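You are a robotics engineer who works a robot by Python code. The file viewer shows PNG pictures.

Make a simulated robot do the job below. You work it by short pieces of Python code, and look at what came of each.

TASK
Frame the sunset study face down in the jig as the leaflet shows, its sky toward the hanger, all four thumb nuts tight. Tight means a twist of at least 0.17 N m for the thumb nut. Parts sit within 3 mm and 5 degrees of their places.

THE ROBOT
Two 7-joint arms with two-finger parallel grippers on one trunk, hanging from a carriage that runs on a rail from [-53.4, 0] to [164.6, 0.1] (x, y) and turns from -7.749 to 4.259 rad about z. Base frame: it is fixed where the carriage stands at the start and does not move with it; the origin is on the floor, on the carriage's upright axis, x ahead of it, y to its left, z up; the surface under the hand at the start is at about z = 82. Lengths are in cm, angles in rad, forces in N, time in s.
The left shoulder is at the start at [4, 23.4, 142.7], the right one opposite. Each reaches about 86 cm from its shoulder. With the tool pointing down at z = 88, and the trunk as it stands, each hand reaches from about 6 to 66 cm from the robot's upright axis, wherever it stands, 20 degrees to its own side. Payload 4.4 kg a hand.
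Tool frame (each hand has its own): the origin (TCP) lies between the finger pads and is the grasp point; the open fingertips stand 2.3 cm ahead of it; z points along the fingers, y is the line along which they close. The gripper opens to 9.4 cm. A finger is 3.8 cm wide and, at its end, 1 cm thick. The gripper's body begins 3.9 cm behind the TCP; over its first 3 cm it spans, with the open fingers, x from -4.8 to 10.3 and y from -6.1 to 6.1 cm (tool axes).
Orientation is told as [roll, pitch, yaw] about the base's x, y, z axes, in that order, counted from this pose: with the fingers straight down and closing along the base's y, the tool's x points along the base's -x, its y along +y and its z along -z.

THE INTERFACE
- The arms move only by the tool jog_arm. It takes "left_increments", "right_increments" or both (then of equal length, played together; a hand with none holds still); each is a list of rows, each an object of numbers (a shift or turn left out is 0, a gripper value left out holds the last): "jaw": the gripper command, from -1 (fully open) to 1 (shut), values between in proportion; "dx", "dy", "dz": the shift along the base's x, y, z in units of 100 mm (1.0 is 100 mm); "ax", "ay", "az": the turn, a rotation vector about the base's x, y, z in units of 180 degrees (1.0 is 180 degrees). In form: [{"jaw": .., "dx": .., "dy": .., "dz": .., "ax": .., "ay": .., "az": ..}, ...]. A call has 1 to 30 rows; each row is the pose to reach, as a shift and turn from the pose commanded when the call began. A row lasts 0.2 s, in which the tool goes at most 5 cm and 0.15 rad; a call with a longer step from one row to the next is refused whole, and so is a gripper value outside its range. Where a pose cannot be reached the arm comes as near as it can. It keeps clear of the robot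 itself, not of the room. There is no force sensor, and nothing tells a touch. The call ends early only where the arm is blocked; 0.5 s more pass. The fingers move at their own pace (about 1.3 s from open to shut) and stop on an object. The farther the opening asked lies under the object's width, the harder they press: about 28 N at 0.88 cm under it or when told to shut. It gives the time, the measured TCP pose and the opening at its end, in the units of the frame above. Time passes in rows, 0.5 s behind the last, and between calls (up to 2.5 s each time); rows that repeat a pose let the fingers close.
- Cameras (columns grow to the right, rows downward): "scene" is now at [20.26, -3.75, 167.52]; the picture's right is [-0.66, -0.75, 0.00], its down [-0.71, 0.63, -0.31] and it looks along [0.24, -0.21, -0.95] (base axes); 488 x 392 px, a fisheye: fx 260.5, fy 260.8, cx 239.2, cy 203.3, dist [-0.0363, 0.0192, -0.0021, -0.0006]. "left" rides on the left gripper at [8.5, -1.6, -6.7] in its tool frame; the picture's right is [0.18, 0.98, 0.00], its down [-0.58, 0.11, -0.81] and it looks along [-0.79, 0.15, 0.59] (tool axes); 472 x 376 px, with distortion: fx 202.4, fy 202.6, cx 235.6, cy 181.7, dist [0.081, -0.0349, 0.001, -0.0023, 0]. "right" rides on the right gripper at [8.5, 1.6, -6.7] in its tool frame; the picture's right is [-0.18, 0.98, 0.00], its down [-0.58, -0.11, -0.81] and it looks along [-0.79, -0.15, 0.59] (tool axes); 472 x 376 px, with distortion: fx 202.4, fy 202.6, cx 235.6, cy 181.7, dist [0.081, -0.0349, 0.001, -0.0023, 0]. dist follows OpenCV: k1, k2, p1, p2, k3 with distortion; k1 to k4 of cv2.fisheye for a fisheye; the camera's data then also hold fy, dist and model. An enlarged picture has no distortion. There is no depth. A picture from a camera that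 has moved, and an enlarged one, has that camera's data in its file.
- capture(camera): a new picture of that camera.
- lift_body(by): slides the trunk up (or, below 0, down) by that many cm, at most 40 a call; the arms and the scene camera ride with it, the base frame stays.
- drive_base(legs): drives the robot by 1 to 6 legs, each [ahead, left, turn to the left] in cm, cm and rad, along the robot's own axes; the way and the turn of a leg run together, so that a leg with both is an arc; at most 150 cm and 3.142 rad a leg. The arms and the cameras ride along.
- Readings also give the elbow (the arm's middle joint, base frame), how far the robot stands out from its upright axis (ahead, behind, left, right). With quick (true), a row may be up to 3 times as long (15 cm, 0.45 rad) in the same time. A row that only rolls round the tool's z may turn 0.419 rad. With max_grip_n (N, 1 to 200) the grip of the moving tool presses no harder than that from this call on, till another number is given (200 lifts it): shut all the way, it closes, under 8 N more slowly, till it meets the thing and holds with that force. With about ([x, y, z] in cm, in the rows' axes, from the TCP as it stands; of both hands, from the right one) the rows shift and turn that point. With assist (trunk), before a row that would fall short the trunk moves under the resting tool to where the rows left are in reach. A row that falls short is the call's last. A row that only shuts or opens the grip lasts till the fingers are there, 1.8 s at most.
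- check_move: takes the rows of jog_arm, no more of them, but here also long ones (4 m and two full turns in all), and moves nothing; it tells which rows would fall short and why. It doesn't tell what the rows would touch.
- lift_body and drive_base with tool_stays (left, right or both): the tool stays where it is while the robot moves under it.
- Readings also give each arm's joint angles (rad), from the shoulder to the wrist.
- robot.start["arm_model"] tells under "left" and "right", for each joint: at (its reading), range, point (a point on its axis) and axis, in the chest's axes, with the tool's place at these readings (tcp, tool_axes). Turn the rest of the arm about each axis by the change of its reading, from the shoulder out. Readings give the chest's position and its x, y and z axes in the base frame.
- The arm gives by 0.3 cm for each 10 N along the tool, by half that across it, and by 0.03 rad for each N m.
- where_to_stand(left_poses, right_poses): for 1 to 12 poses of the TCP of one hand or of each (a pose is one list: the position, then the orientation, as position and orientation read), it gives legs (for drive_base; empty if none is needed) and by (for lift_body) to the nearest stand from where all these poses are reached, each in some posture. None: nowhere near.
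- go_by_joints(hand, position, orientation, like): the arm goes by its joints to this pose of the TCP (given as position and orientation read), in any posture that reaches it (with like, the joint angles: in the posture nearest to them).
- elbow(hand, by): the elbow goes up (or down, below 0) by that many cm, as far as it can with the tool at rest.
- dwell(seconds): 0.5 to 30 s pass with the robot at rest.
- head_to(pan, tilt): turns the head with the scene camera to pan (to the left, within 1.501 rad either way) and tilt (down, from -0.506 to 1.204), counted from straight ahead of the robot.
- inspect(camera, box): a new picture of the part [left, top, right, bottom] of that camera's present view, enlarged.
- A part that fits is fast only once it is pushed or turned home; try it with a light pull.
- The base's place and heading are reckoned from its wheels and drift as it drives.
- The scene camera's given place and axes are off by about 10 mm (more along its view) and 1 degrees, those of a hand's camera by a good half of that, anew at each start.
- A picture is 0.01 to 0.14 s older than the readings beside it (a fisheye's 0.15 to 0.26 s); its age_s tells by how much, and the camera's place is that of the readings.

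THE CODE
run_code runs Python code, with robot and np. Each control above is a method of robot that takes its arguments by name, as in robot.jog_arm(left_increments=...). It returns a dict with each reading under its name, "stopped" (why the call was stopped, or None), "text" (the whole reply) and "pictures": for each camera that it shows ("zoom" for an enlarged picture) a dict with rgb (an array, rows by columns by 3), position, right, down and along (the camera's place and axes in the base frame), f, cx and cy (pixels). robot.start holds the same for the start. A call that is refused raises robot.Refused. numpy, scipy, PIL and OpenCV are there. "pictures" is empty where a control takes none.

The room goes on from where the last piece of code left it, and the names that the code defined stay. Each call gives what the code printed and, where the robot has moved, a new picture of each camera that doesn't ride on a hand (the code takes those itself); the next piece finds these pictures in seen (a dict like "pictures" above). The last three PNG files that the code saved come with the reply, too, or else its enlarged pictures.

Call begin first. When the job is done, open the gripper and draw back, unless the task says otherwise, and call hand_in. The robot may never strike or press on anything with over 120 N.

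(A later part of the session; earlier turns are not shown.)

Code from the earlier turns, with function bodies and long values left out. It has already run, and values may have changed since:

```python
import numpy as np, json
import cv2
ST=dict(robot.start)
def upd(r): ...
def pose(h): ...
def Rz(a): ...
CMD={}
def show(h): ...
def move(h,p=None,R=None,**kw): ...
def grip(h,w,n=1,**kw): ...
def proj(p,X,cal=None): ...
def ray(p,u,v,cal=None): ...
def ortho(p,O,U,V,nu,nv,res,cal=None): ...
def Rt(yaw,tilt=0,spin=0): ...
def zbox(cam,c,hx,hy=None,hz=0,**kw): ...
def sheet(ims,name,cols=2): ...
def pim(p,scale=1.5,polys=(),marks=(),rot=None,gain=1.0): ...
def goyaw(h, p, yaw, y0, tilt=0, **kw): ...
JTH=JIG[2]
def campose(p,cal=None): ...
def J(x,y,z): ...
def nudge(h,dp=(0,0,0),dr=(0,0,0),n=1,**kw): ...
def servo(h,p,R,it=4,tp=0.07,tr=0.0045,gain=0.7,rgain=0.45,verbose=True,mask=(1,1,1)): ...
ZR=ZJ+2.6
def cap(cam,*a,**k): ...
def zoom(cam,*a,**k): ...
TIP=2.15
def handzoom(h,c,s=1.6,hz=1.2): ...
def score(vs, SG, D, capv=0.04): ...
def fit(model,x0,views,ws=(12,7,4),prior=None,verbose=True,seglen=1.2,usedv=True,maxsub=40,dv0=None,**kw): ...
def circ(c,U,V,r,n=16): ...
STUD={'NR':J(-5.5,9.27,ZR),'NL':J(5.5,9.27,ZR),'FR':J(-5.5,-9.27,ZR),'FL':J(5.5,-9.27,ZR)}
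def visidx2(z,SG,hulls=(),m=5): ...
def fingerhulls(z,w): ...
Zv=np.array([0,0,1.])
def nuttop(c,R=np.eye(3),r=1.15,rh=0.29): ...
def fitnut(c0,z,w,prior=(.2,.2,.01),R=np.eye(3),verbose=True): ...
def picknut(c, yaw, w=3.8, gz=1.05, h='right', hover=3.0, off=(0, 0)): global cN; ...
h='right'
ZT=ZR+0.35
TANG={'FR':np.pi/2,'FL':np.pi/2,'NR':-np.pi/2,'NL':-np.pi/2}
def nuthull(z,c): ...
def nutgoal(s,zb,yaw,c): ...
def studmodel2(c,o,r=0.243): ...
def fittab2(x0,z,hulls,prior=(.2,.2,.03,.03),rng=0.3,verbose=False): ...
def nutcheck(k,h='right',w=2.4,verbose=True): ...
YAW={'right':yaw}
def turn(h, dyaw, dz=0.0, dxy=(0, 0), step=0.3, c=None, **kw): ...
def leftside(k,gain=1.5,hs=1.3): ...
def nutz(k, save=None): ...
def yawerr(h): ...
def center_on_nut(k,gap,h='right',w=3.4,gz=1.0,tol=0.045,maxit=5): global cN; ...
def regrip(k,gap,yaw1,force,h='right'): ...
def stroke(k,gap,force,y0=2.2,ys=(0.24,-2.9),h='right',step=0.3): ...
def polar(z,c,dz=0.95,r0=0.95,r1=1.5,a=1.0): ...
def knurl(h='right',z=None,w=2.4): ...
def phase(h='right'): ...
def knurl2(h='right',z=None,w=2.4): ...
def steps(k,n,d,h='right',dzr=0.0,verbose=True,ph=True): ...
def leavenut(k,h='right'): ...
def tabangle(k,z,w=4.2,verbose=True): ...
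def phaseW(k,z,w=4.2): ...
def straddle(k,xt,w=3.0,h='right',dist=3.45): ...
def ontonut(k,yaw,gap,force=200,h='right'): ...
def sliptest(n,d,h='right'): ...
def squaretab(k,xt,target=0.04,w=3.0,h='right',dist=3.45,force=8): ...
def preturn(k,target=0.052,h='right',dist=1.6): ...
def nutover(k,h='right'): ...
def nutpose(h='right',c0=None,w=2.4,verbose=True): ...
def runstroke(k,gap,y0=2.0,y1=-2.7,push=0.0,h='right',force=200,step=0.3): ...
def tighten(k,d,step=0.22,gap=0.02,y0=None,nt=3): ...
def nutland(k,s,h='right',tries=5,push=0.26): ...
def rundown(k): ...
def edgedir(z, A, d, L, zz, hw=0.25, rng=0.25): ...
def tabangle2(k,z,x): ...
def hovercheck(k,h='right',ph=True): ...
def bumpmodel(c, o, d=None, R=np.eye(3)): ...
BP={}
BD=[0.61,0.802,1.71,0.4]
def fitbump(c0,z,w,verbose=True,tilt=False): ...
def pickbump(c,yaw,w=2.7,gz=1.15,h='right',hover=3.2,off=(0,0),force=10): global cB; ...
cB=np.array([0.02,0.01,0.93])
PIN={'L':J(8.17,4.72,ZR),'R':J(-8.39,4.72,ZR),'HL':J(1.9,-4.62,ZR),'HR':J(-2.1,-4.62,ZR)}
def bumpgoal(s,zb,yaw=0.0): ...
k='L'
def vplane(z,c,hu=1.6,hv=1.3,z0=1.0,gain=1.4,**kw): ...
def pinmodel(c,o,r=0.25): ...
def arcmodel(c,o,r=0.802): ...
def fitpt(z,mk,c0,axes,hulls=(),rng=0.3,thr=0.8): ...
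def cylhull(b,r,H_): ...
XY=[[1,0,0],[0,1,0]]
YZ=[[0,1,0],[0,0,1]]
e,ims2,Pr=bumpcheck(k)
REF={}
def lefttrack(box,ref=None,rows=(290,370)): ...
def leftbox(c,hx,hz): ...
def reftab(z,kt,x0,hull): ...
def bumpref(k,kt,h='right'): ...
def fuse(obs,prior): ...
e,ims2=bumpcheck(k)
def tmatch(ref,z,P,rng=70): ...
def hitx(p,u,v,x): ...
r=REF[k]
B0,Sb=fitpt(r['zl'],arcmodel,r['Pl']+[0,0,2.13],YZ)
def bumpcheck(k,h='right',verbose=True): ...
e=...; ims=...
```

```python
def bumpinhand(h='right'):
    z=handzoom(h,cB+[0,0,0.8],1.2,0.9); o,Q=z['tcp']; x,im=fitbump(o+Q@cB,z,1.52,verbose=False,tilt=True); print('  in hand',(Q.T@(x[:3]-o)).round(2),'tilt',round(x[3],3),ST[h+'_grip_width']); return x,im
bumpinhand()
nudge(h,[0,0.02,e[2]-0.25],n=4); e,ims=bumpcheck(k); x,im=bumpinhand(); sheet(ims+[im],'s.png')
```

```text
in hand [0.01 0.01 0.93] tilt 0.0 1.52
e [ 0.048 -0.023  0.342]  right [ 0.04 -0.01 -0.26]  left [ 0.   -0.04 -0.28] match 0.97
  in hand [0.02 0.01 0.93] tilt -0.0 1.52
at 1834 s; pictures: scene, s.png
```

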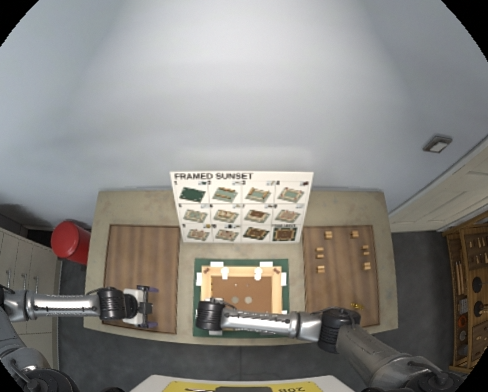

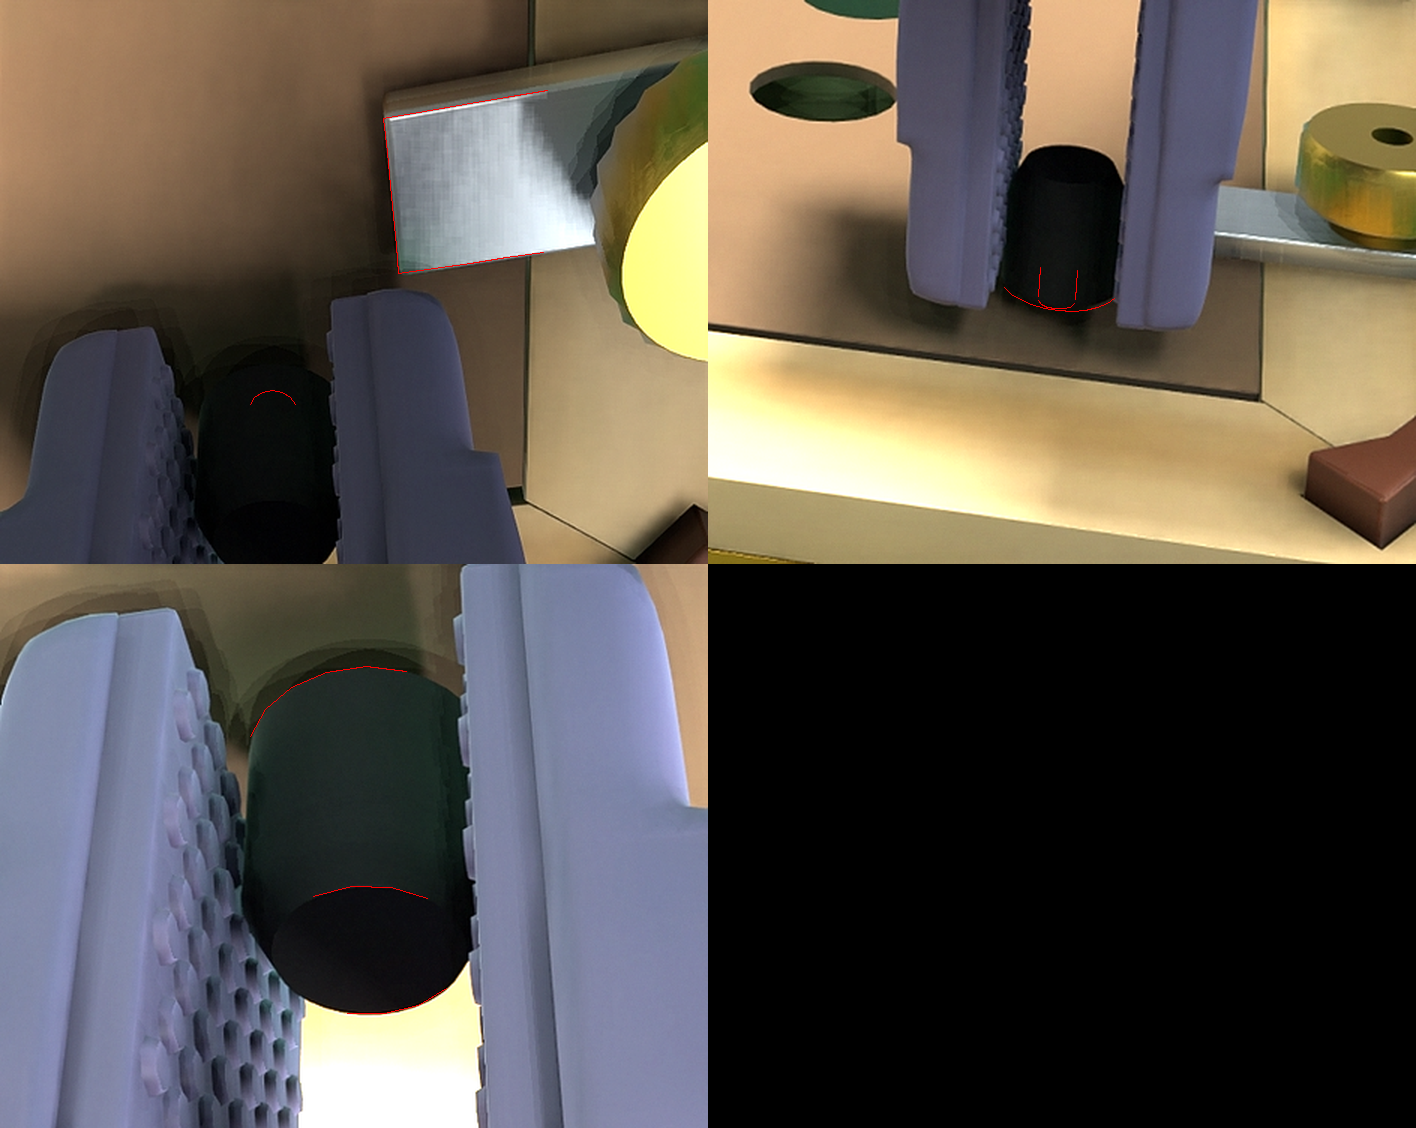

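```python
nudge(h,[0.02,-0.02,-0.3],n=3); e,ims=bumpcheck(k); x,im=bumpinhand(); show(h); print(CMD[h][0].round(2))
nudge(h,[0,0,-0.25],n=2); e,ims=bumpcheck(k); x,im=bumpinhand(); show(h); print(CMD[h][0].round(2)); sheet(ims+[im],'s.png')
```

```text
e [ 0.073 -0.003  0.585]  right [-0.   -0.    0.07]  left [ 0.    0.   -0.06] match 0.96
  in hand [ 0.   -0.01  0.93] tilt -0.018 1.52
right p [ 63.72 -17.76  89.1 ] o [ 0.002 -0.005  0.   ] w 1.52 q [ 0.24  0.09 -1.48  1.54  0.25 -1.47 -0.12] t 1835.1
[ 63.63 -17.67  88.91]
e [0.076 0.004 0.627]  right [0.   0.   0.11]  left [ 0.    0.02 -0.02] match 0.96
  in hand [0.02 0.01 0.93] tilt 0.006 1.52
right p [ 63.72 -17.76  89.06] o [ 0.004 -0.004  0.   ] w 1.52 q [ 0.24  0.09 -1.48  1.54  0.25 -1.47 -0.12] t 1835.7
[ 63.63 -17.67  88.66]
at 1836 s; pictures: scene, s.png
```

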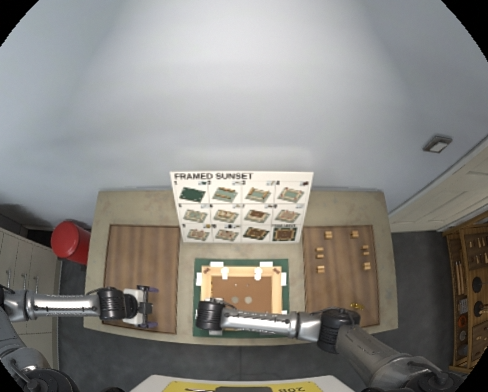

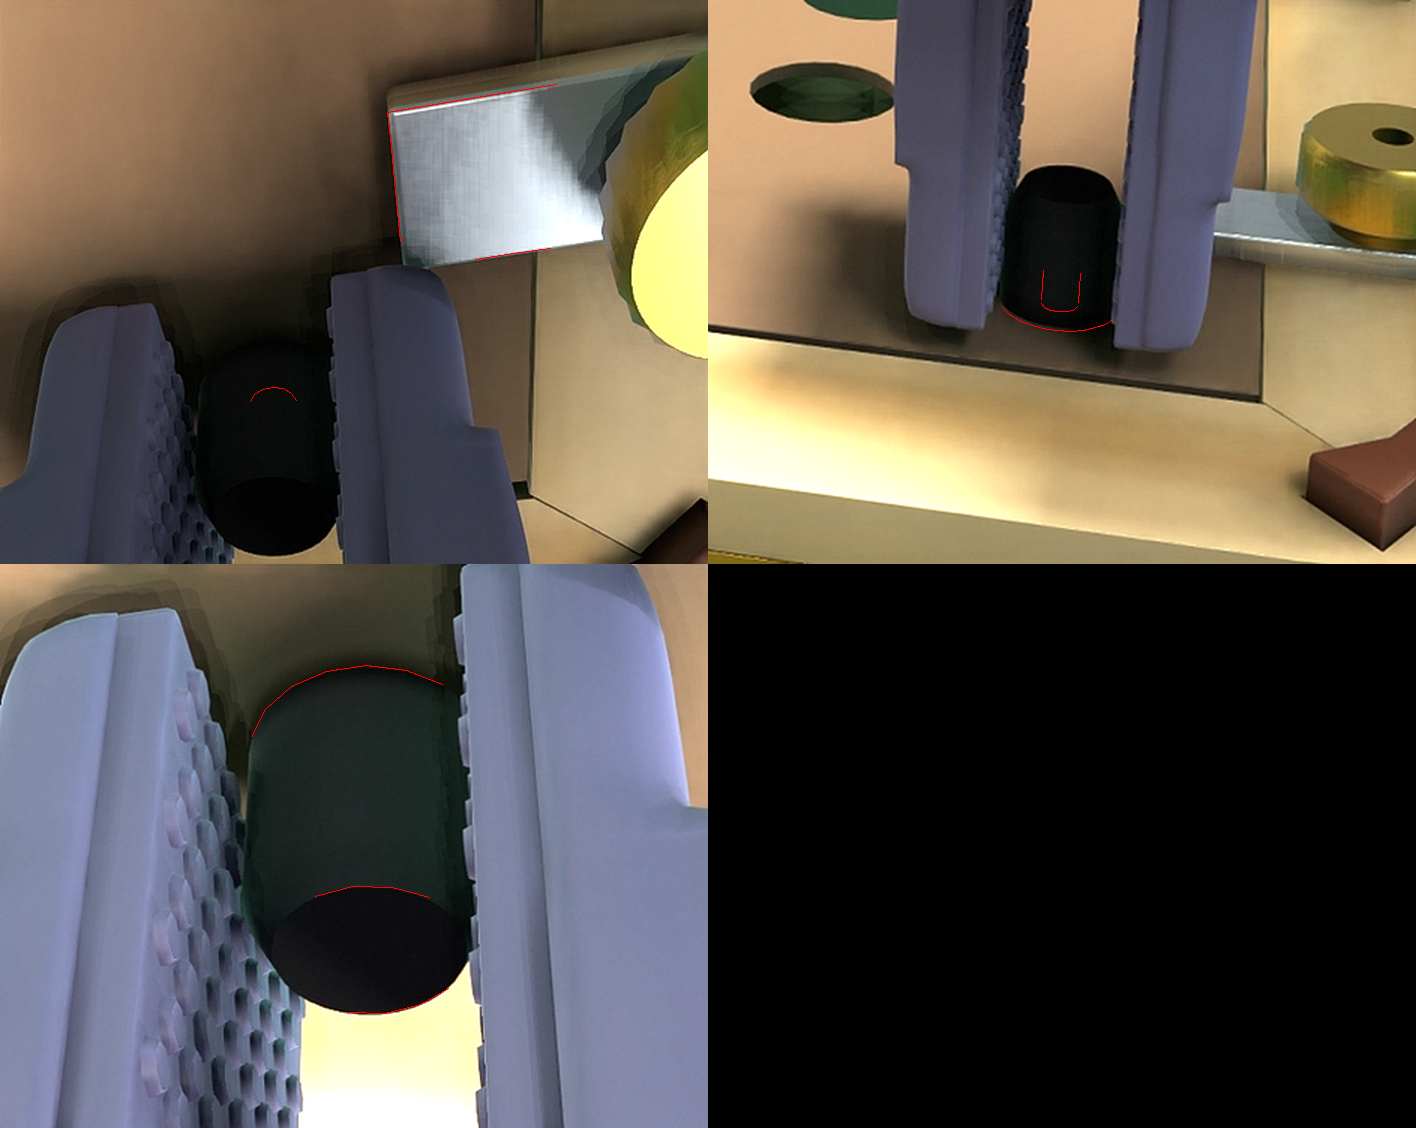

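```python
for dz in (0.3,0.12,0.12):
    nudge(h,[0,0,dz],n=2); e,ims=bumpcheck(k); print('   cmd',CMD[h][0].round(2),pose(h)[0].round(2))
x,im=bumpinhand(); sheet(ims,'s.png')
```

```text
e [ 0.055 -0.008  0.529]  right [ 0.06 -0.01 -0.08]  left [ 0.   -0.01 -0.1 ] match 0.96
   cmd [ 63.63 -17.67  88.96] [ 63.72 -17.75  89.15]
e [ 0.049 -0.002  0.527]  right [ 0.05 -0.   -0.07]  left [ 0.  -0.  -0.1] match 0.96
   cmd [ 63.63 -17.67  89.08] [ 63.72 -17.76  89.15]
e [ 0.038 -0.062  0.41 ]  right [ 0.02 -0.06 -0.17]  left [ 0.   -0.06 -0.21] match 0.97
   cmd [ 63.63 -17.67  89.2 ] [ 63.54 -17.73  89.34]
  in hand [0.02 0.   0.93] tilt -0.0 1.52
at 1838 s; pictures: scene, s.png
```

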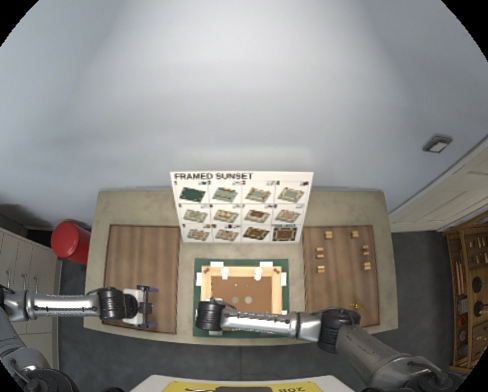

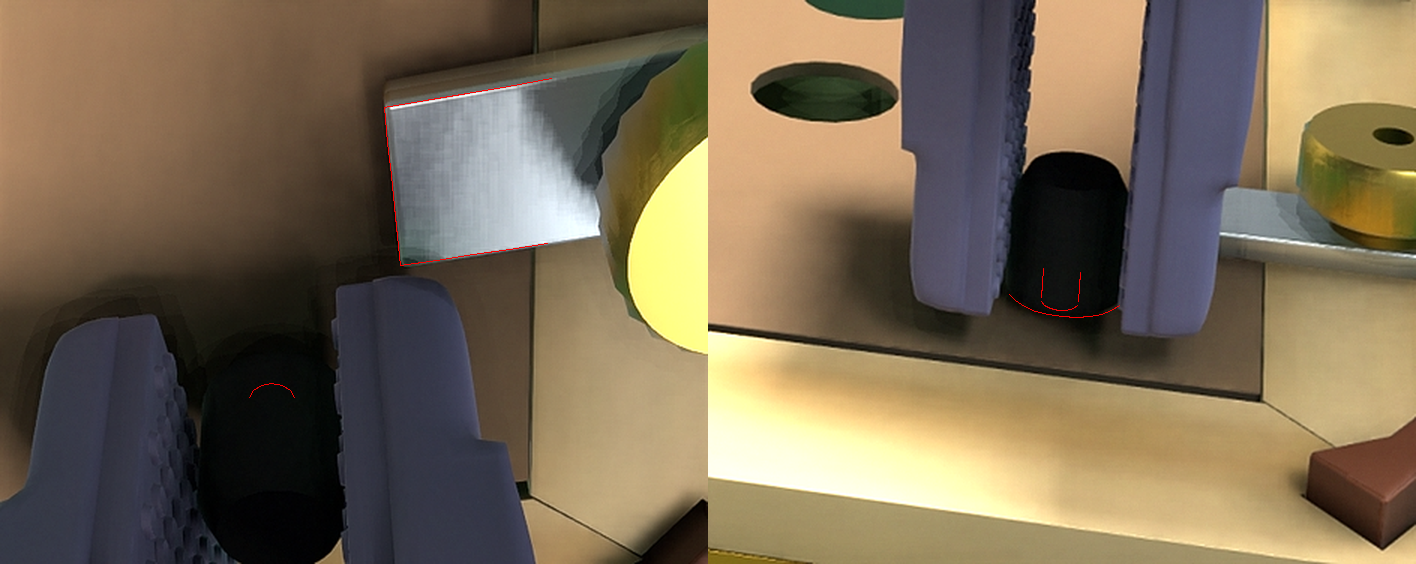

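```python
nudge(h,[0.02,-0.03,-0.35],n=3); e,_=bumpcheck(k); pB=pose(h)[0].copy(); cB0=CMD[h][0].copy()
grip(h,2.8,n=1); nudge(h,[0,0,2.2],n=3); upd(robot.dwell(seconds=0.5))
def leftz(k,name=None):
    r=REF[k]; zl=lefttrack(r['box'],r['zl'],rows=(5,110)); Bl,Sb=fitpt(zl,arcmodel,r['Pl'],YZ,rng=0.15); print('  bumper foot vs pin foot',(Bl-r['Pl']).round(3)); return pim(zl,1.5,gain=1.6,rot=True,polys=Sb)
ims=[leftz(k)]
grip(h,0,n=1,max_grip_n=20)
t=np.r_[cB0[:2],ZR+BD[2]+TIP]; move(h,t+[0,0,0.3],step=0.5,verbose=False,tol=0.9)
for d in (0.0,-0.3,-0.6,-0.85):
    move(h,t+[0,0,d],step=0.15,verbose=False,tol=1.3); print(d,(pose(h)[0]-t).round(2))
ims.append(leftz(k))
nudge(h,[0,0,1.5],n=3); grip(h,2.8,n=1); ims.append(leftz(k))
sheet(ims,'s.png')
```

```text
e [0.034 0.055 0.588]  right [ 0.04  0.05 -0.01]  left [ 0.    0.06 -0.03] match 0.96
right grip 2.82 None
NO EDGES
  bumper foot vs pin foot [ 0.   -0.06  0.15]
right grip 0.0 None
0.0 [ 0.01 -0.23  0.22]
-0.3 [ 0.02 -0.06 -0.08]
-0.6 [ 0.04 -0.05 -0.09]
-0.85 [ 0.04 -0.14 -0.16]
  bumper foot vs pin foot [0.    0.157 0.138]
right grip 2.8 None
  bumper foot vs pin foot [ 0.    -0.046  0.164]
at 1847 s; pictures: scene, s.png
```

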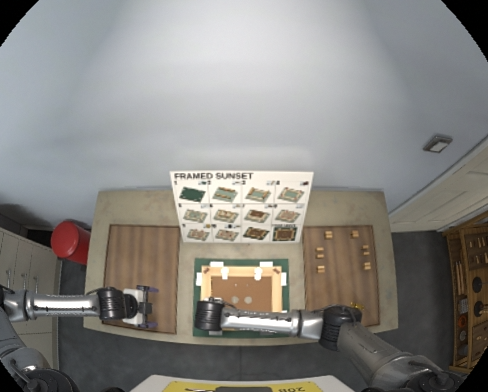

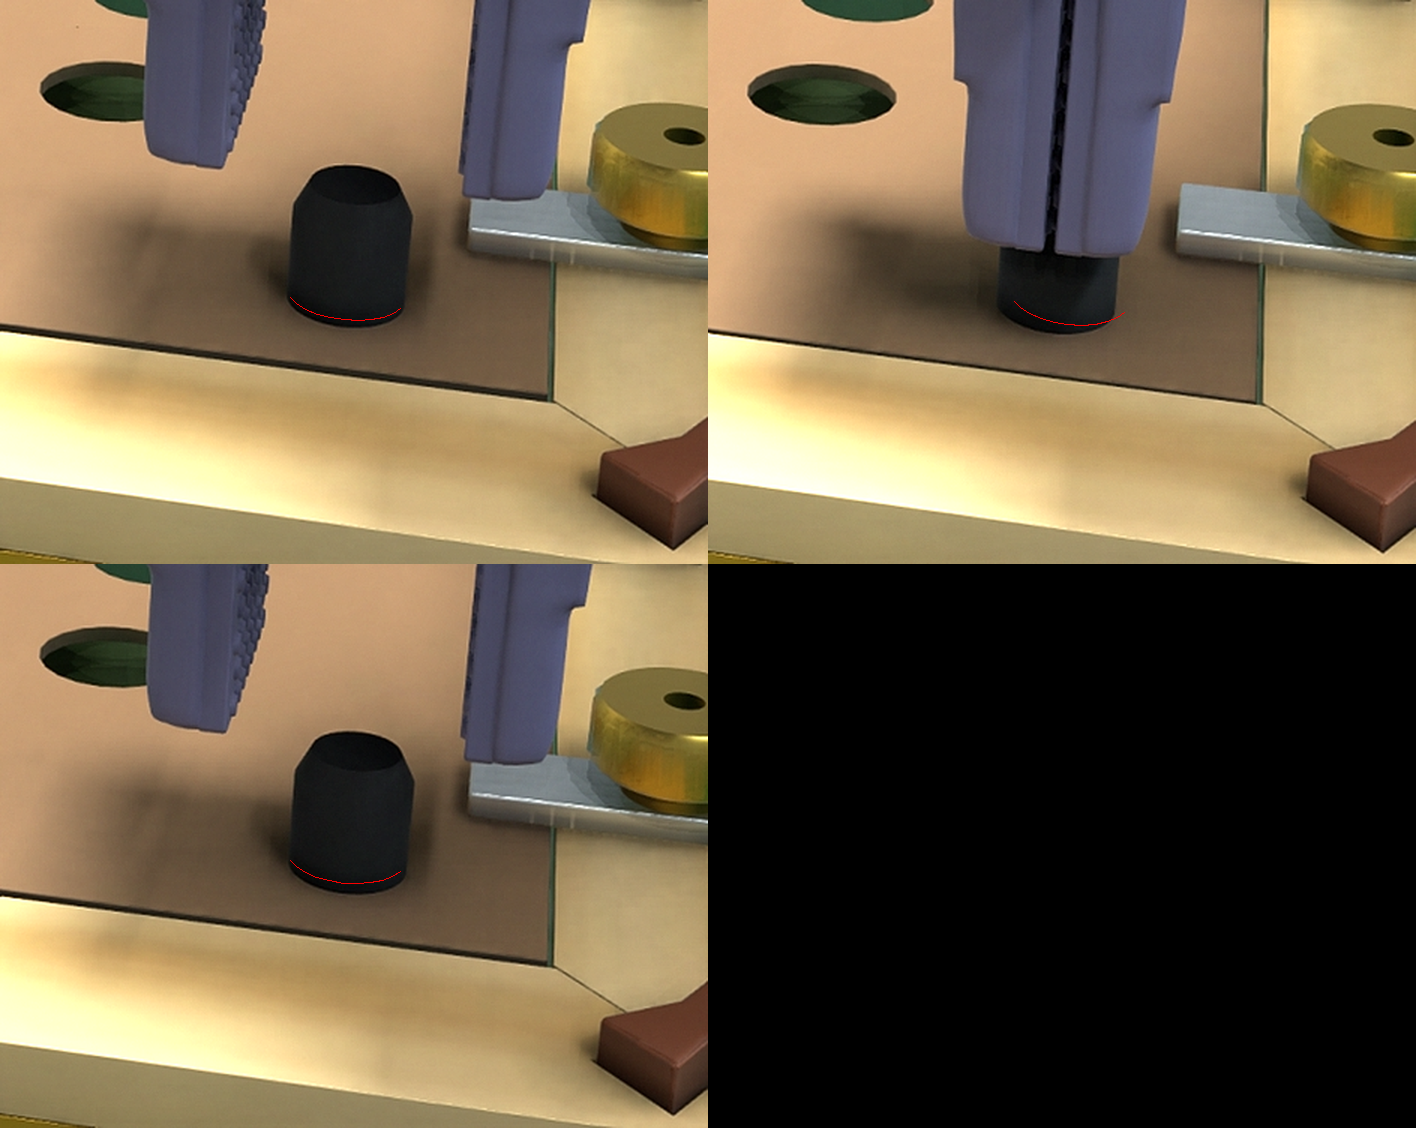

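```python
_lt=lefttrack
def lefttrack(box,ref=None,rows=(290,370)):
    z=_lt(box,ref,rows)
    for kk in [kk for kk in z if kk not in ('position','right','down','along','f','cx','cy','age_s','rgb','cam','tcp','sh','fy','dist','model')]: z.pop(kk)
    return z
print([kk for kk in REF[k]['zl']])
leftz(k)
move(h,np.r_[cB0[:2]+[0.1,0],ZR+BD[2]+0.93-0.12],step=0.5,verbose=False,tol=0.9)
grip(h,0,n=1,max_grip_n=10); upd(robot.dwell(seconds=0.5)); ims=[leftz(k)]
for dz in (0.15,0.15,0.15):
    nudge(h,[0,0,dz],n=2); print('   cmd',CMD[h][0].round(2),pose(h)[0].round(2)); ims.append(leftz(k))
sheet(ims,'s.png')
```

```text
['position', 'right', 'down', 'along', 'f', 'cx', 'cy', 'age_s', 'rgb', 'cam', 'tcp', '_gr', '_g']
  bumper foot vs pin foot [0. 0. 0.]
right grip 1.52 None
  bumper foot vs pin foot [ 0.    -0.02  -0.006]
   cmd [ 63.75 -17.7   89.2 ] [ 63.7  -17.9   89.19]
  bumper foot vs pin foot [ 0.    -0.048  0.033]
   cmd [ 63.75 -17.7   89.35] [ 63.67 -17.78  89.33]
  bumper foot vs pin foot [0.    0.006 0.184]
   cmd [ 63.75 -17.7   89.5 ] [ 63.77 -17.73  89.65]
  bumper foot vs pin foot [ 0.    -0.059 -0.18 ]
at 1853 s; pictures: scene, s.png
```

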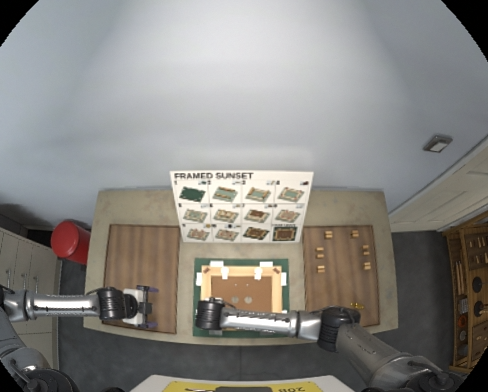

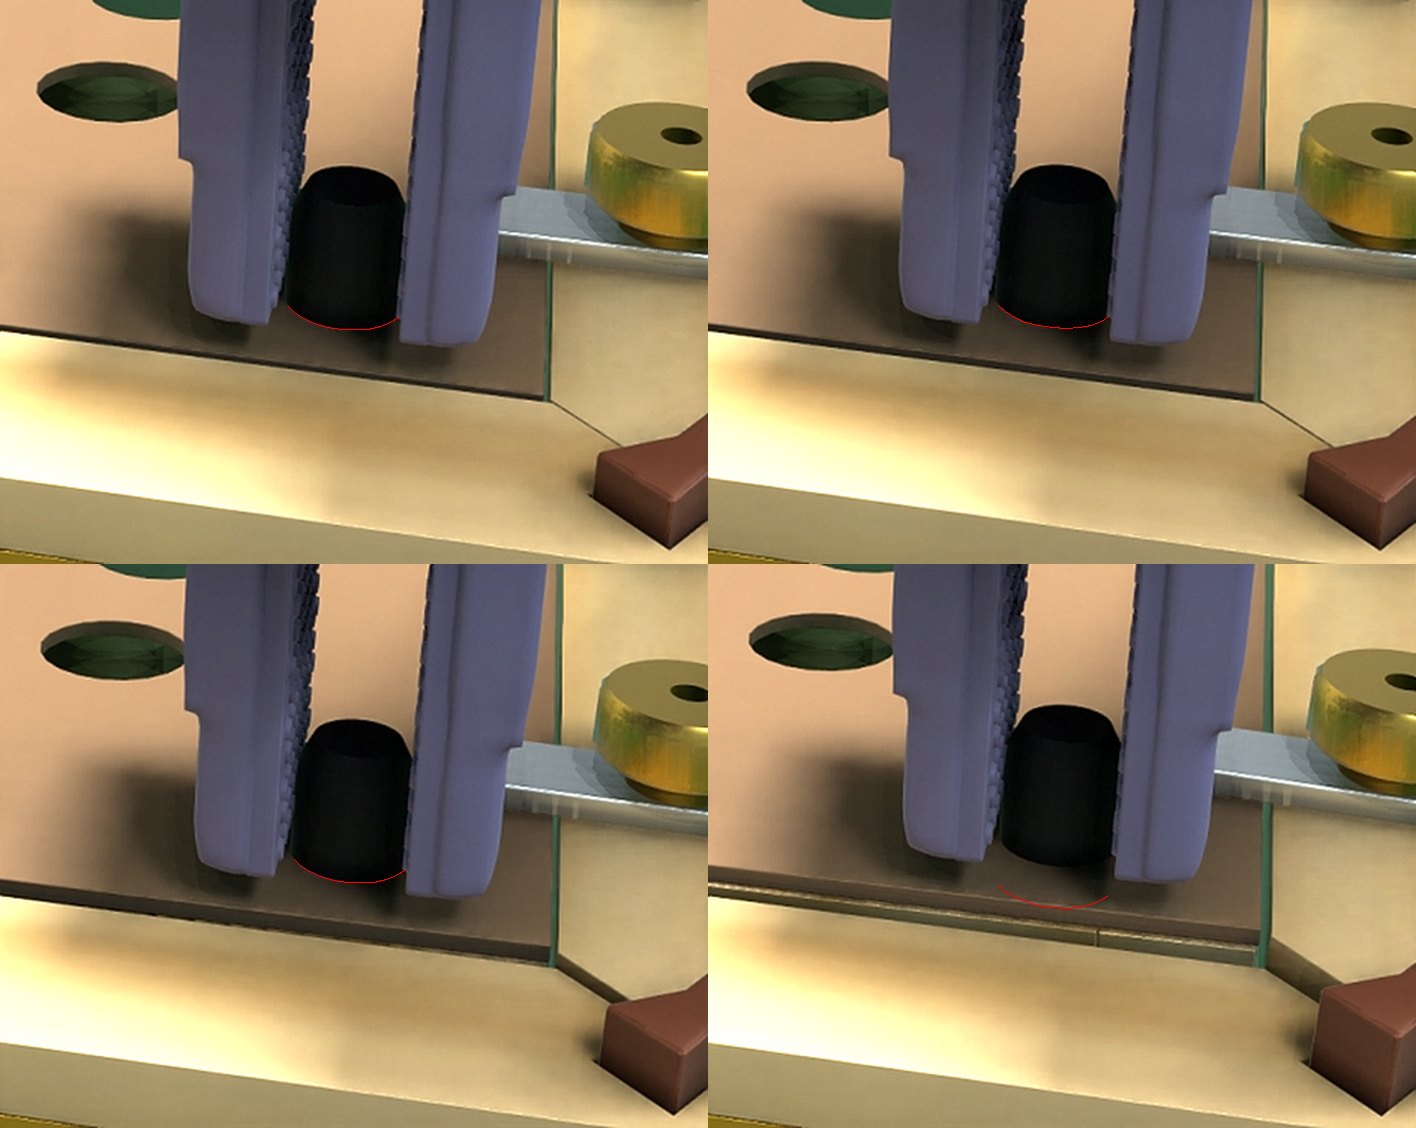

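```python
ims=[]
for dz in (-0.25,-0.25,-0.2):
    nudge(h,[0,0,dz],n=3); print('   cmd',CMD[h][0].round(2),pose(h)[0].round(2))
ims.append(leftz(k))
nudge(h,[0,0,0.15]); grip(h,2.8,n=1); nudge(h,[0,0,3],n=3); upd(robot.dwell(seconds=0.5)); ims.append(leftz(k))
zc=[zbox('left',J(11.75,sy*9.25,ZR),2.2,2.2,1.0) for sy in (1,-1)]
sheet(ims+[pim(z,1.5,rot=True,gain=1.1) for z in zc],'s.png')
```

```text
cmd [ 63.75 -17.7   89.25] [ 63.76 -17.82  89.36]
   cmd [ 63.75 -17.7   89.  ] [ 63.75 -17.76  89.09]
   cmd [ 63.75 -17.7   88.8 ] [ 63.74 -17.77  89.08]
  bumper foot vs pin foot [ 0.    -0.073  0.011]
right grip 2.86 None
  bumper foot vs pin foot [ 0.    -0.103  0.031]
at 1858 s; pictures: scene, s.png
```

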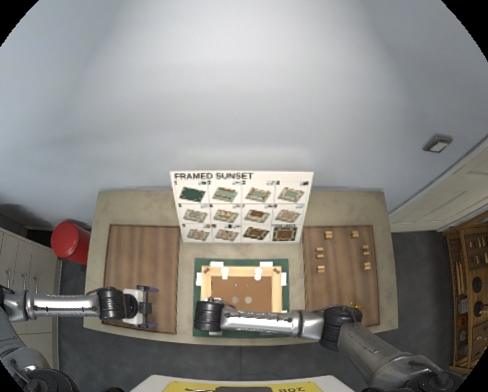

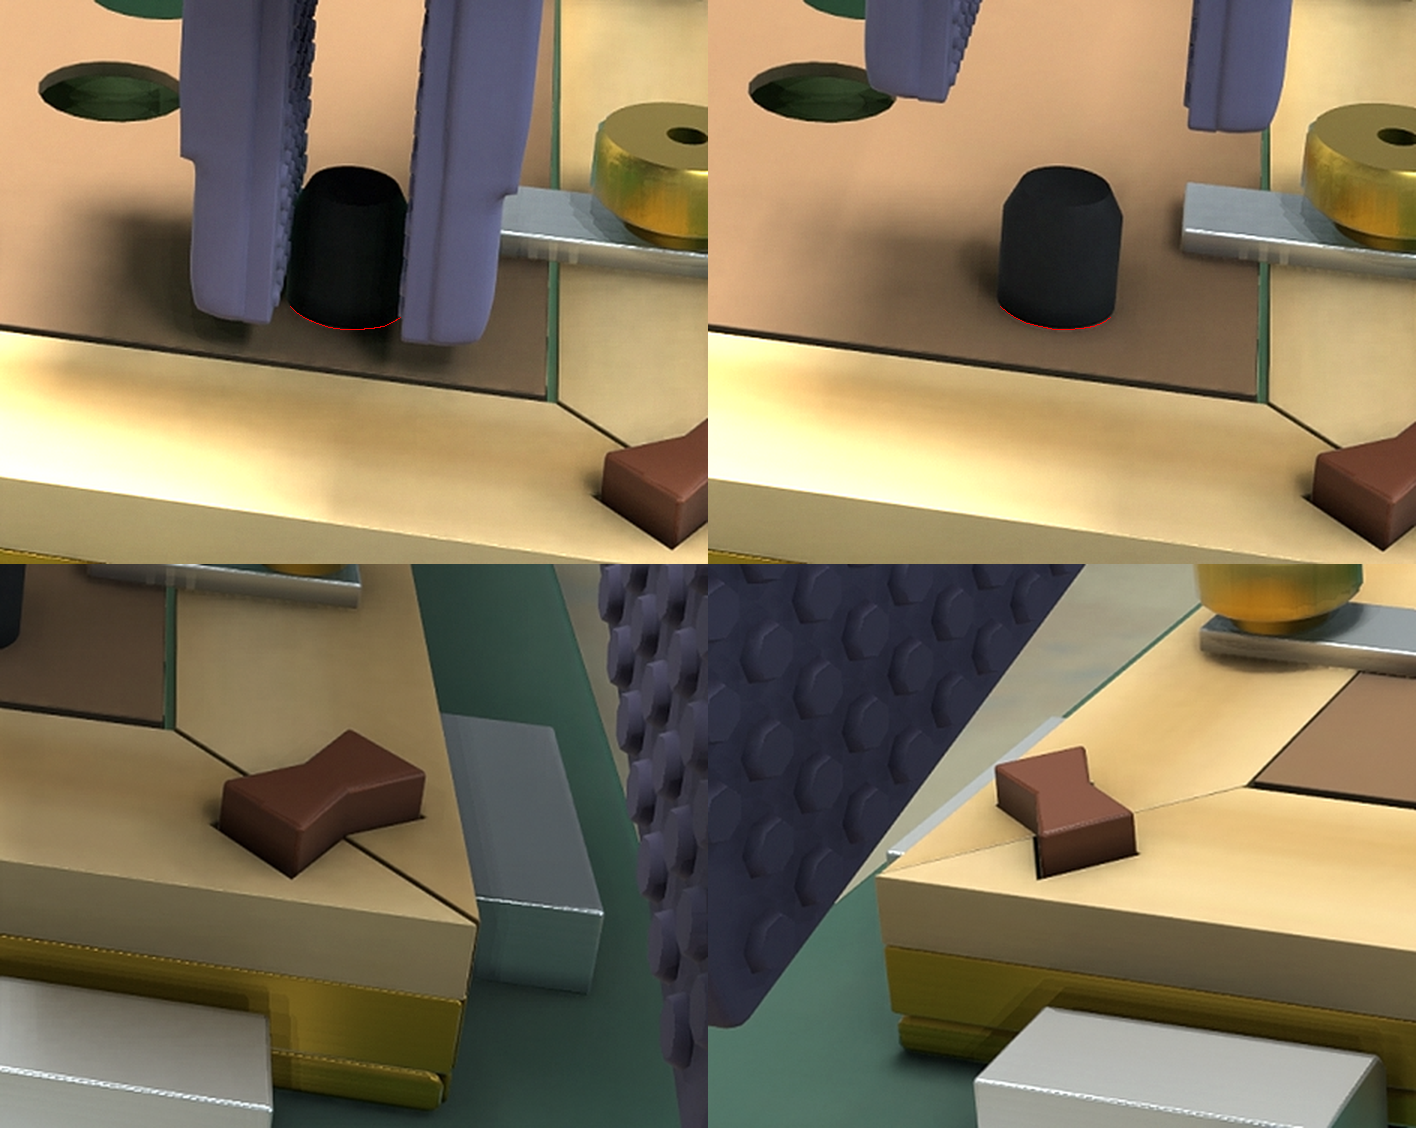

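```python
c=np.r_[BP['b2'][:2],83.86]
ims=pickbump(c,-np.pi/2,off=(0,0.25),gz=1.1); sheet(ims,'s0.png')
```

```text
right grip 2.83 None
fit n 28 med 0.43 p90 1.04 [19.394 -6.218 83.852 -0.   ]
seen [-0.02  0.08 -0.01]
in hand [-0.03 -0.1   1.26]
in hand [ 0.06 -0.02  1.17]
right grip 1.52 None
right p [19.33 -5.89 85.04] o [ 0.005  0.    -1.573] w 1.52 q [-0.42  1.02 -0.94  1.81  0.19 -0.75  1.11] t 1871.9
fit n 14 med 0.67 p90 0.96 [19.528 -6.225 83.839 -0.   ]
held [-0.207  0.032  1.163] z by pose 1.18
fit n 15 med 0.39 p90 1.01 [19.326 -6.177 87.931 -0.004]
lifted [-0.213  0.025  1.169] -0.004 1.52
at 1873 s; pictures: scene, s0.png
```

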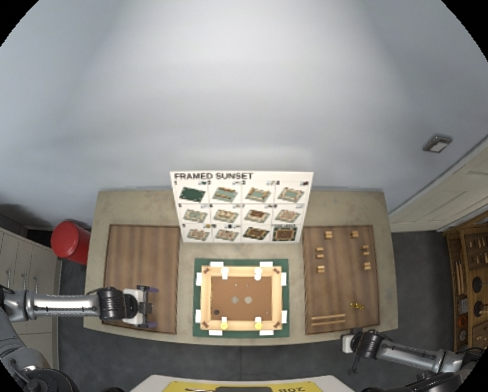

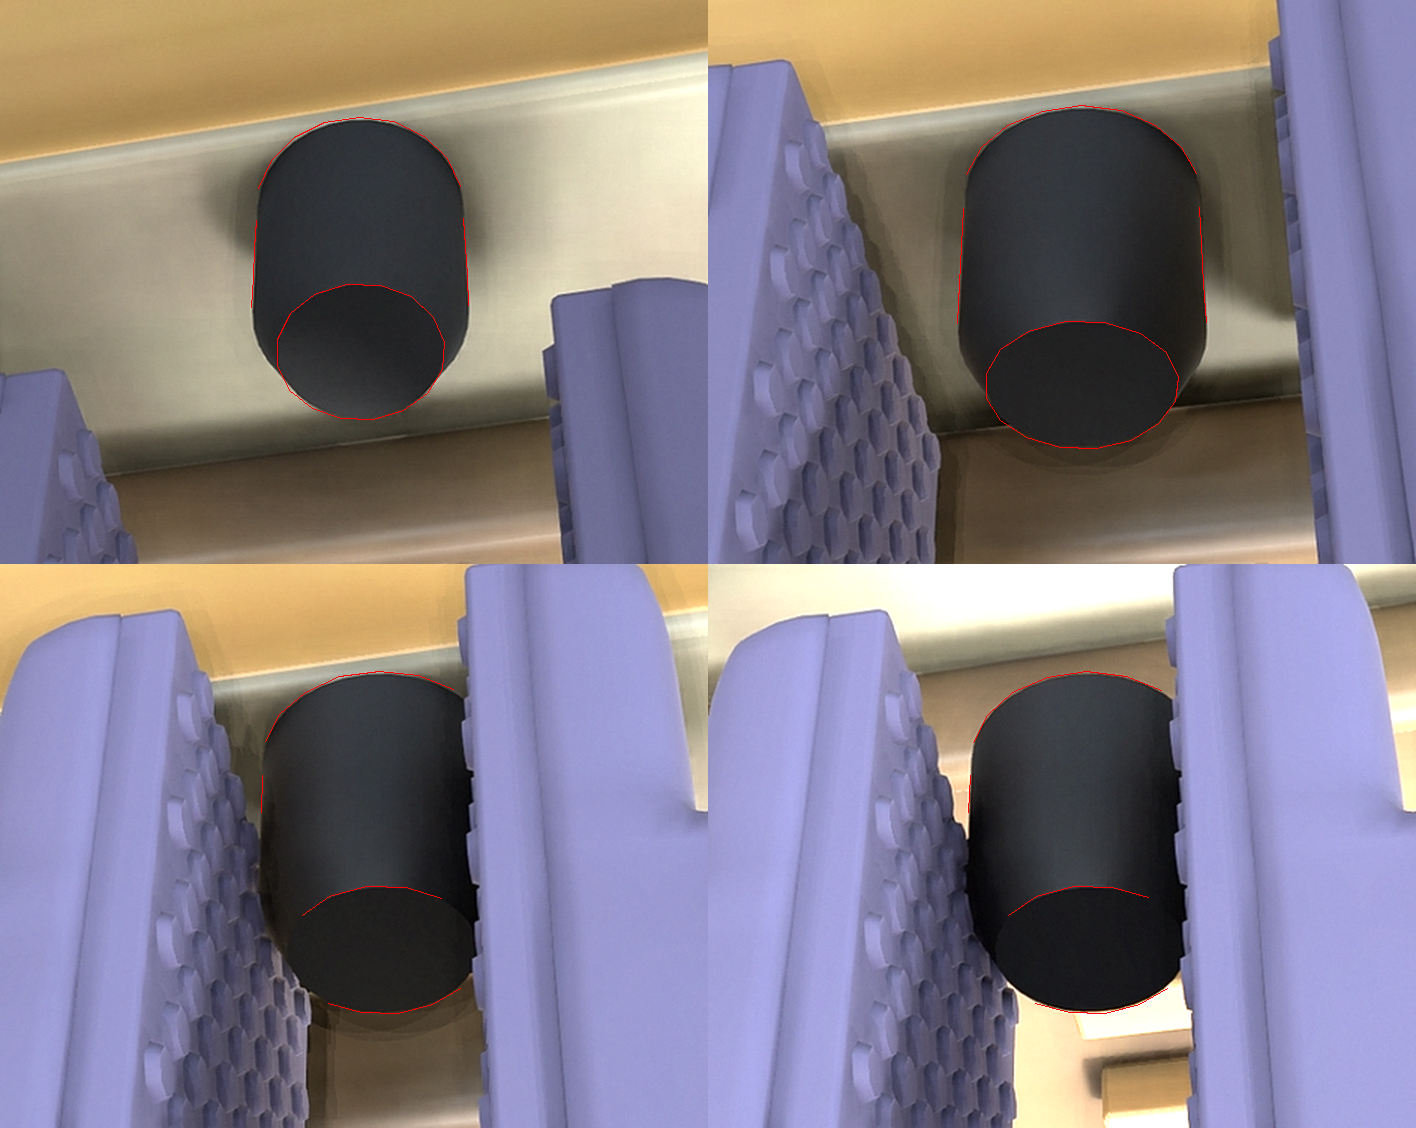

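```python
cB=np.array([-0.21,0.025,1.17])
def planeshift(zref,z,c,hx,hy,m=0.35,res=0.01):
    def im(p,hx,hy):
        a,_=ortho(p,np.array([c[0]-hx,c[1]-hy,c[2]]),[1,0,0],[0,1,0],int(round(2*hx/res)),int(round(2*hy/res)),res); g=np.log(a.astype(np.float32).mean(2)+8)
        return cv2.GaussianBlur(g,(0,0),1.5)-cv2.GaussianBlur(g,(0,0),8)
    r=cv2.matchTemplate(im(z,hx+m,hy+m),im(zref,hx,hy),cv2.TM_CCOEFF_NORMED); v,u=np.unravel_index(np.argmax(r),r.shape)
    return np.array([u*res-m,v*res-m,0]),float(r.max())
def fuse2(obs,prior):
    A_=0.02*np.eye(3); b=0.02*np.array(prior)
    for u,d in obs:
        u=u/np.linalg.norm(u); M=np.eye(3)-np.outer(u,u); A_+=M; b+=M@d
    return np.linalg.solve(A_,b)
def bumpref2(k,cref,h='right'):
    c=(PIN[k]+cref)/2+[0,0,0.4]
    zr=zbox(h,c,2.0,2.2,0.6); o,Q=zr['tcp']; Br=o+Q@(cB+[0,0,BD[2]]); HH=[cylhull(Br,0.8,1.4)]+fingerhulls(zr,1.52)
    Pr,Sr=fitpt(zr,pinmodel,PIN[k],XY,HH)
    box=leftbox(PIN[k]+[0,0,0.8],1.0,1.0); zl=lefttrack(box); Pl,Sl=fitpt(zl,pinmodel,PIN[k],YZ); Bl,Sb=fitpt(zl,arcmodel,Pl+(Br-Pr)*[0,1,1],YZ)
    REF[k]=dict(c=c,cref=cref,zr=zr,Pr=Pr,box=box,zl=zl,Pl=Pl,Bl=Bl); print('pin',Pr.round(2),Pl.round(2))
    return [pim(zr,1.5,gain=1.3,polys=list(Sr)+[[cref+[a*0.7,b*0.55,0] for a,b in((-1,-1),(1,-1),(1,1),(-1,1))]]),pim(zl,1.5,gain=1.6,rot=True,polys=np.concatenate([Sl,Sb]))]
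def bumpcheck2(k,h='right',verbose=True):
    r=REF[k]; zr=zbox(h,r['c'],2.0,2.2,0.6); o,Q=zr['tcp']; Br=o+Q@(cB+[0,0,BD[2]])
    sh,q1=planeshift(r['zr'],zr,r['cref'],0.7,0.55); Pr=r['Pr']+sh
    zl=lefttrack(r['box'],r['zl'],rows=(5,110)); Pl=r['Pl']
    s2,qq=tmatch(r['zl'],zl,np.array([r['Bl']+[0,a,b] for a in (-1.5,1.5) for b in (0.3,2.0)])); Bl=hitx(zl,*(proj(r['zl'],r['Bl'])+s2),r['Bl'][0])
    e=fuse2([(r['cref']-campose(zr)[0],Pr-Br),(Pl-campose(zl)[0],Pl-Bl)],Pr-Br)+[0,0,0.6]
    if verbose: print('e',e.round(3),' right',(Pr-Br).round(2),' left',(Pl-Bl).round(2),'match',round(q1,2),round(qq,2),zl['sh'][1])
    return e,[pim(zr,1.5,gain=1.3,polys=pinmodel(Pr,campose(zr)[0])[4:10]),pim(zl,1.5,gain=1.6,rot=True,polys=np.concatenate([arcmodel(Bl,campose(zl)[0]),pinmodel(Pl,campose(zl)[0])[:10]]))]
k='R'; p,R=bumpgoal(PIN[k],ZR+1.8)
move(h,np.r_[CMD[h][0][:2],95],verbose=False,tol=0.9); goyaw(h,np.r_[p[:2],95],0.0,YAW[h],verbose=False,tol=0.9); YAW[h]=0.0
move(h,p,R,step=1.0,verbose=False,tol=0.9); servo(h,p,R)
ims=bumpref2(k,J(-10.15,7.6,ZR)); e,_=bumpcheck2(k); sheet(ims,'s.png')
```

```text
right at [ 47.21 -17.71  91.19] err [-0.17  0.04  0.02] [-0.    -0.005  0.008] bias [-0.25  0.12 -0.13]
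pin [ 47.09 -17.68  86.53] [ 47.25 -17.78  86.54]
e [-0.104  0.042 -1.154]  right [-0.2   0.03 -1.6 ]  left [ 0.    0.03 -1.72] match 1.0 1.0 1.0
at 1881 s; pictures: scene, s.png
```

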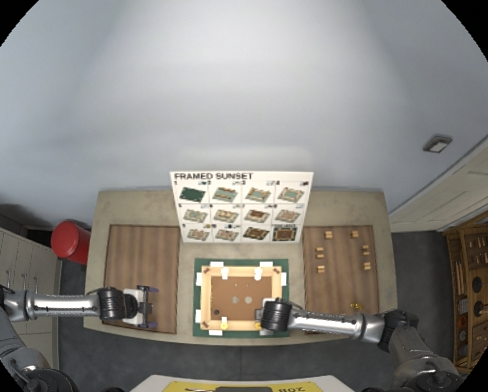

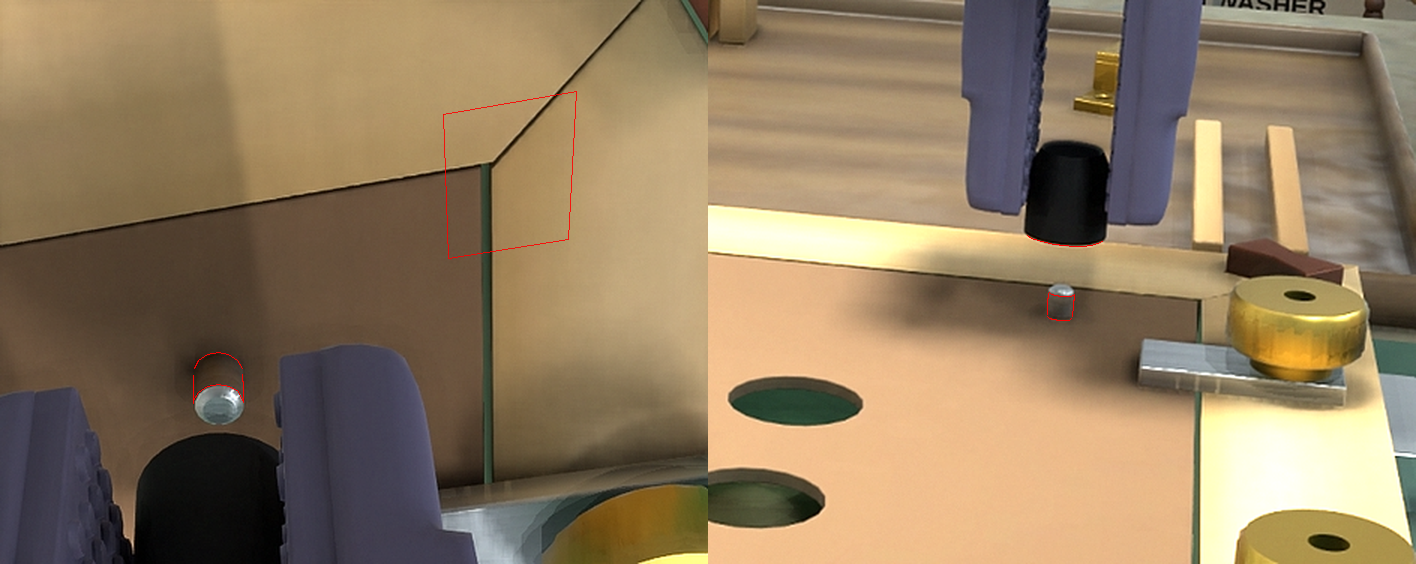

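```python
def landon(check,k,e,h='right',tol=0.05,push=0.25,tries=4):
    nudge(h,[e[0],e[1],e[2]+0.25],n=4)
    for t in range(tries):
        for i in range(7):
            e,ims=check(k)
            if np.hypot(*e[:2])<tol: break
            nudge(h,[e[0]*0.6,e[1]*0.6,(e[2]+0.22)*0.5])
        dz=e[2]-push; nudge(h,[0,0,dz],n=4); e,ims=check(k)
        if e[2]>0.15: print('entered'); return True,e,ims
        nudge(h,[0,0,-dz],n=2)
    return False,e,ims
ok,e,ims=landon(bumpcheck2,k,e); x,im=bumpinhand(); sheet(ims+[im],'s.png')
```

```text
e [-0.008 -0.186 -0.335]  right [-0.07 -0.18 -0.84]  left [ 0.   -0.2  -0.94] match 0.99 0.99 0.89
e [-0.004 -0.035 -0.268]  right [ 0.02 -0.02 -0.91]  left [ 0.   -0.04 -0.87] match 0.99 0.99 0.9
e [0.021 0.059 0.257]  right [ 0.08  0.09 -0.42]  left [ 0.    0.04 -0.35] match 0.95 0.91 0.92
entered
  in hand [-0.22  0.02  1.18] tilt 0.001 1.52
at 1884 s; pictures: scene, s.png
```

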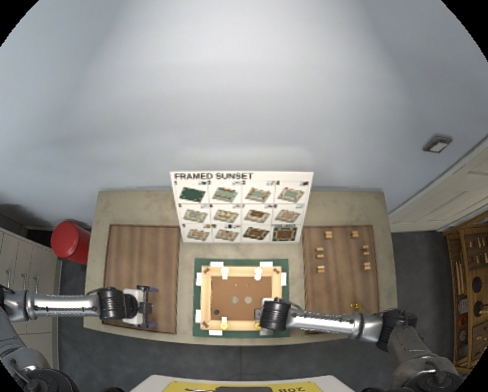

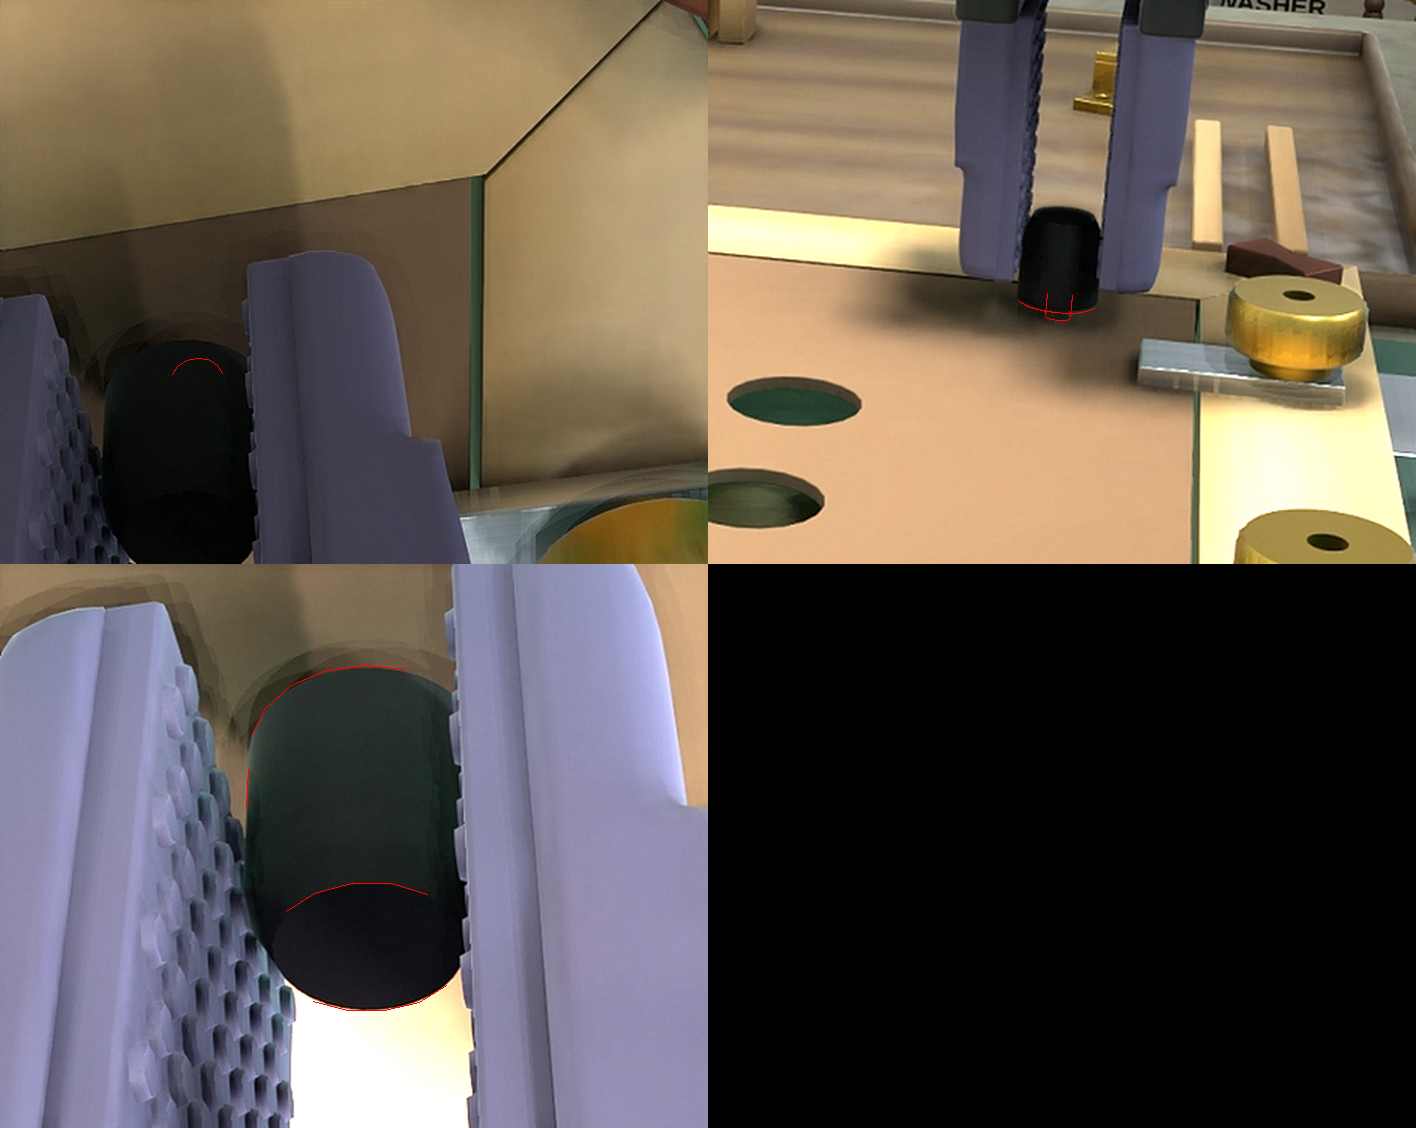

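```python
nudge(h,[0.0,0.04,-0.5],n=4); e,_=bumpcheck2(k); bumpinhand()
cB0=CMD[h][0]+Rt(0)@np.r_[cB[:2],0]; zc=CMD[h][0][2]
def presstop(xy,ztop,depth=0.95,h='right',R=None):
    grip(h,0,n=1,max_grip_n=20); t=np.r_[xy[:2],ztop+TIP]; move(h,t+[0,0,0.4],R,step=0.8,verbose=False,tol=0.9); out=[]
    for d in (0.0,-0.35,-0.65,-depth):
        move(h,t+[0,0,d],step=0.15,verbose=False,tol=1.5); out.append(round(pose(h)[0][2]-t[2],2))
    print('press',out,'cmd',-depth); nudge(h,[0,0,2.0],n=4)
grip(h,2.8,n=1); nudge(h,[0,0,2.0],n=3); ims=[leftz(k)]
presstop(cB0,ZR+BD[2],1.0); grip(h,2.8,n=1); ims.append(leftz(k))
sheet(ims,'s.png')
```

```text
e [0.034 0.04  0.637]  right [0.01 0.04 0.07]  left [0.   0.04 0.02] match 0.94 0.89 0.95
  in hand [-0.22  0.03  1.17] tilt 0.0 1.52
right grip 2.8 None
  bumper foot vs pin foot [ 0.    -0.014  0.018]
right grip 0.0 None
press [np.float64(0.19), np.float64(-0.06), np.float64(-0.08), np.float64(-0.11)] cmd -1.0
right grip 2.81 None
  bumper foot vs pin foot [ 0.    -0.021  0.025]
at 1894 s; pictures: scene, s.png
```

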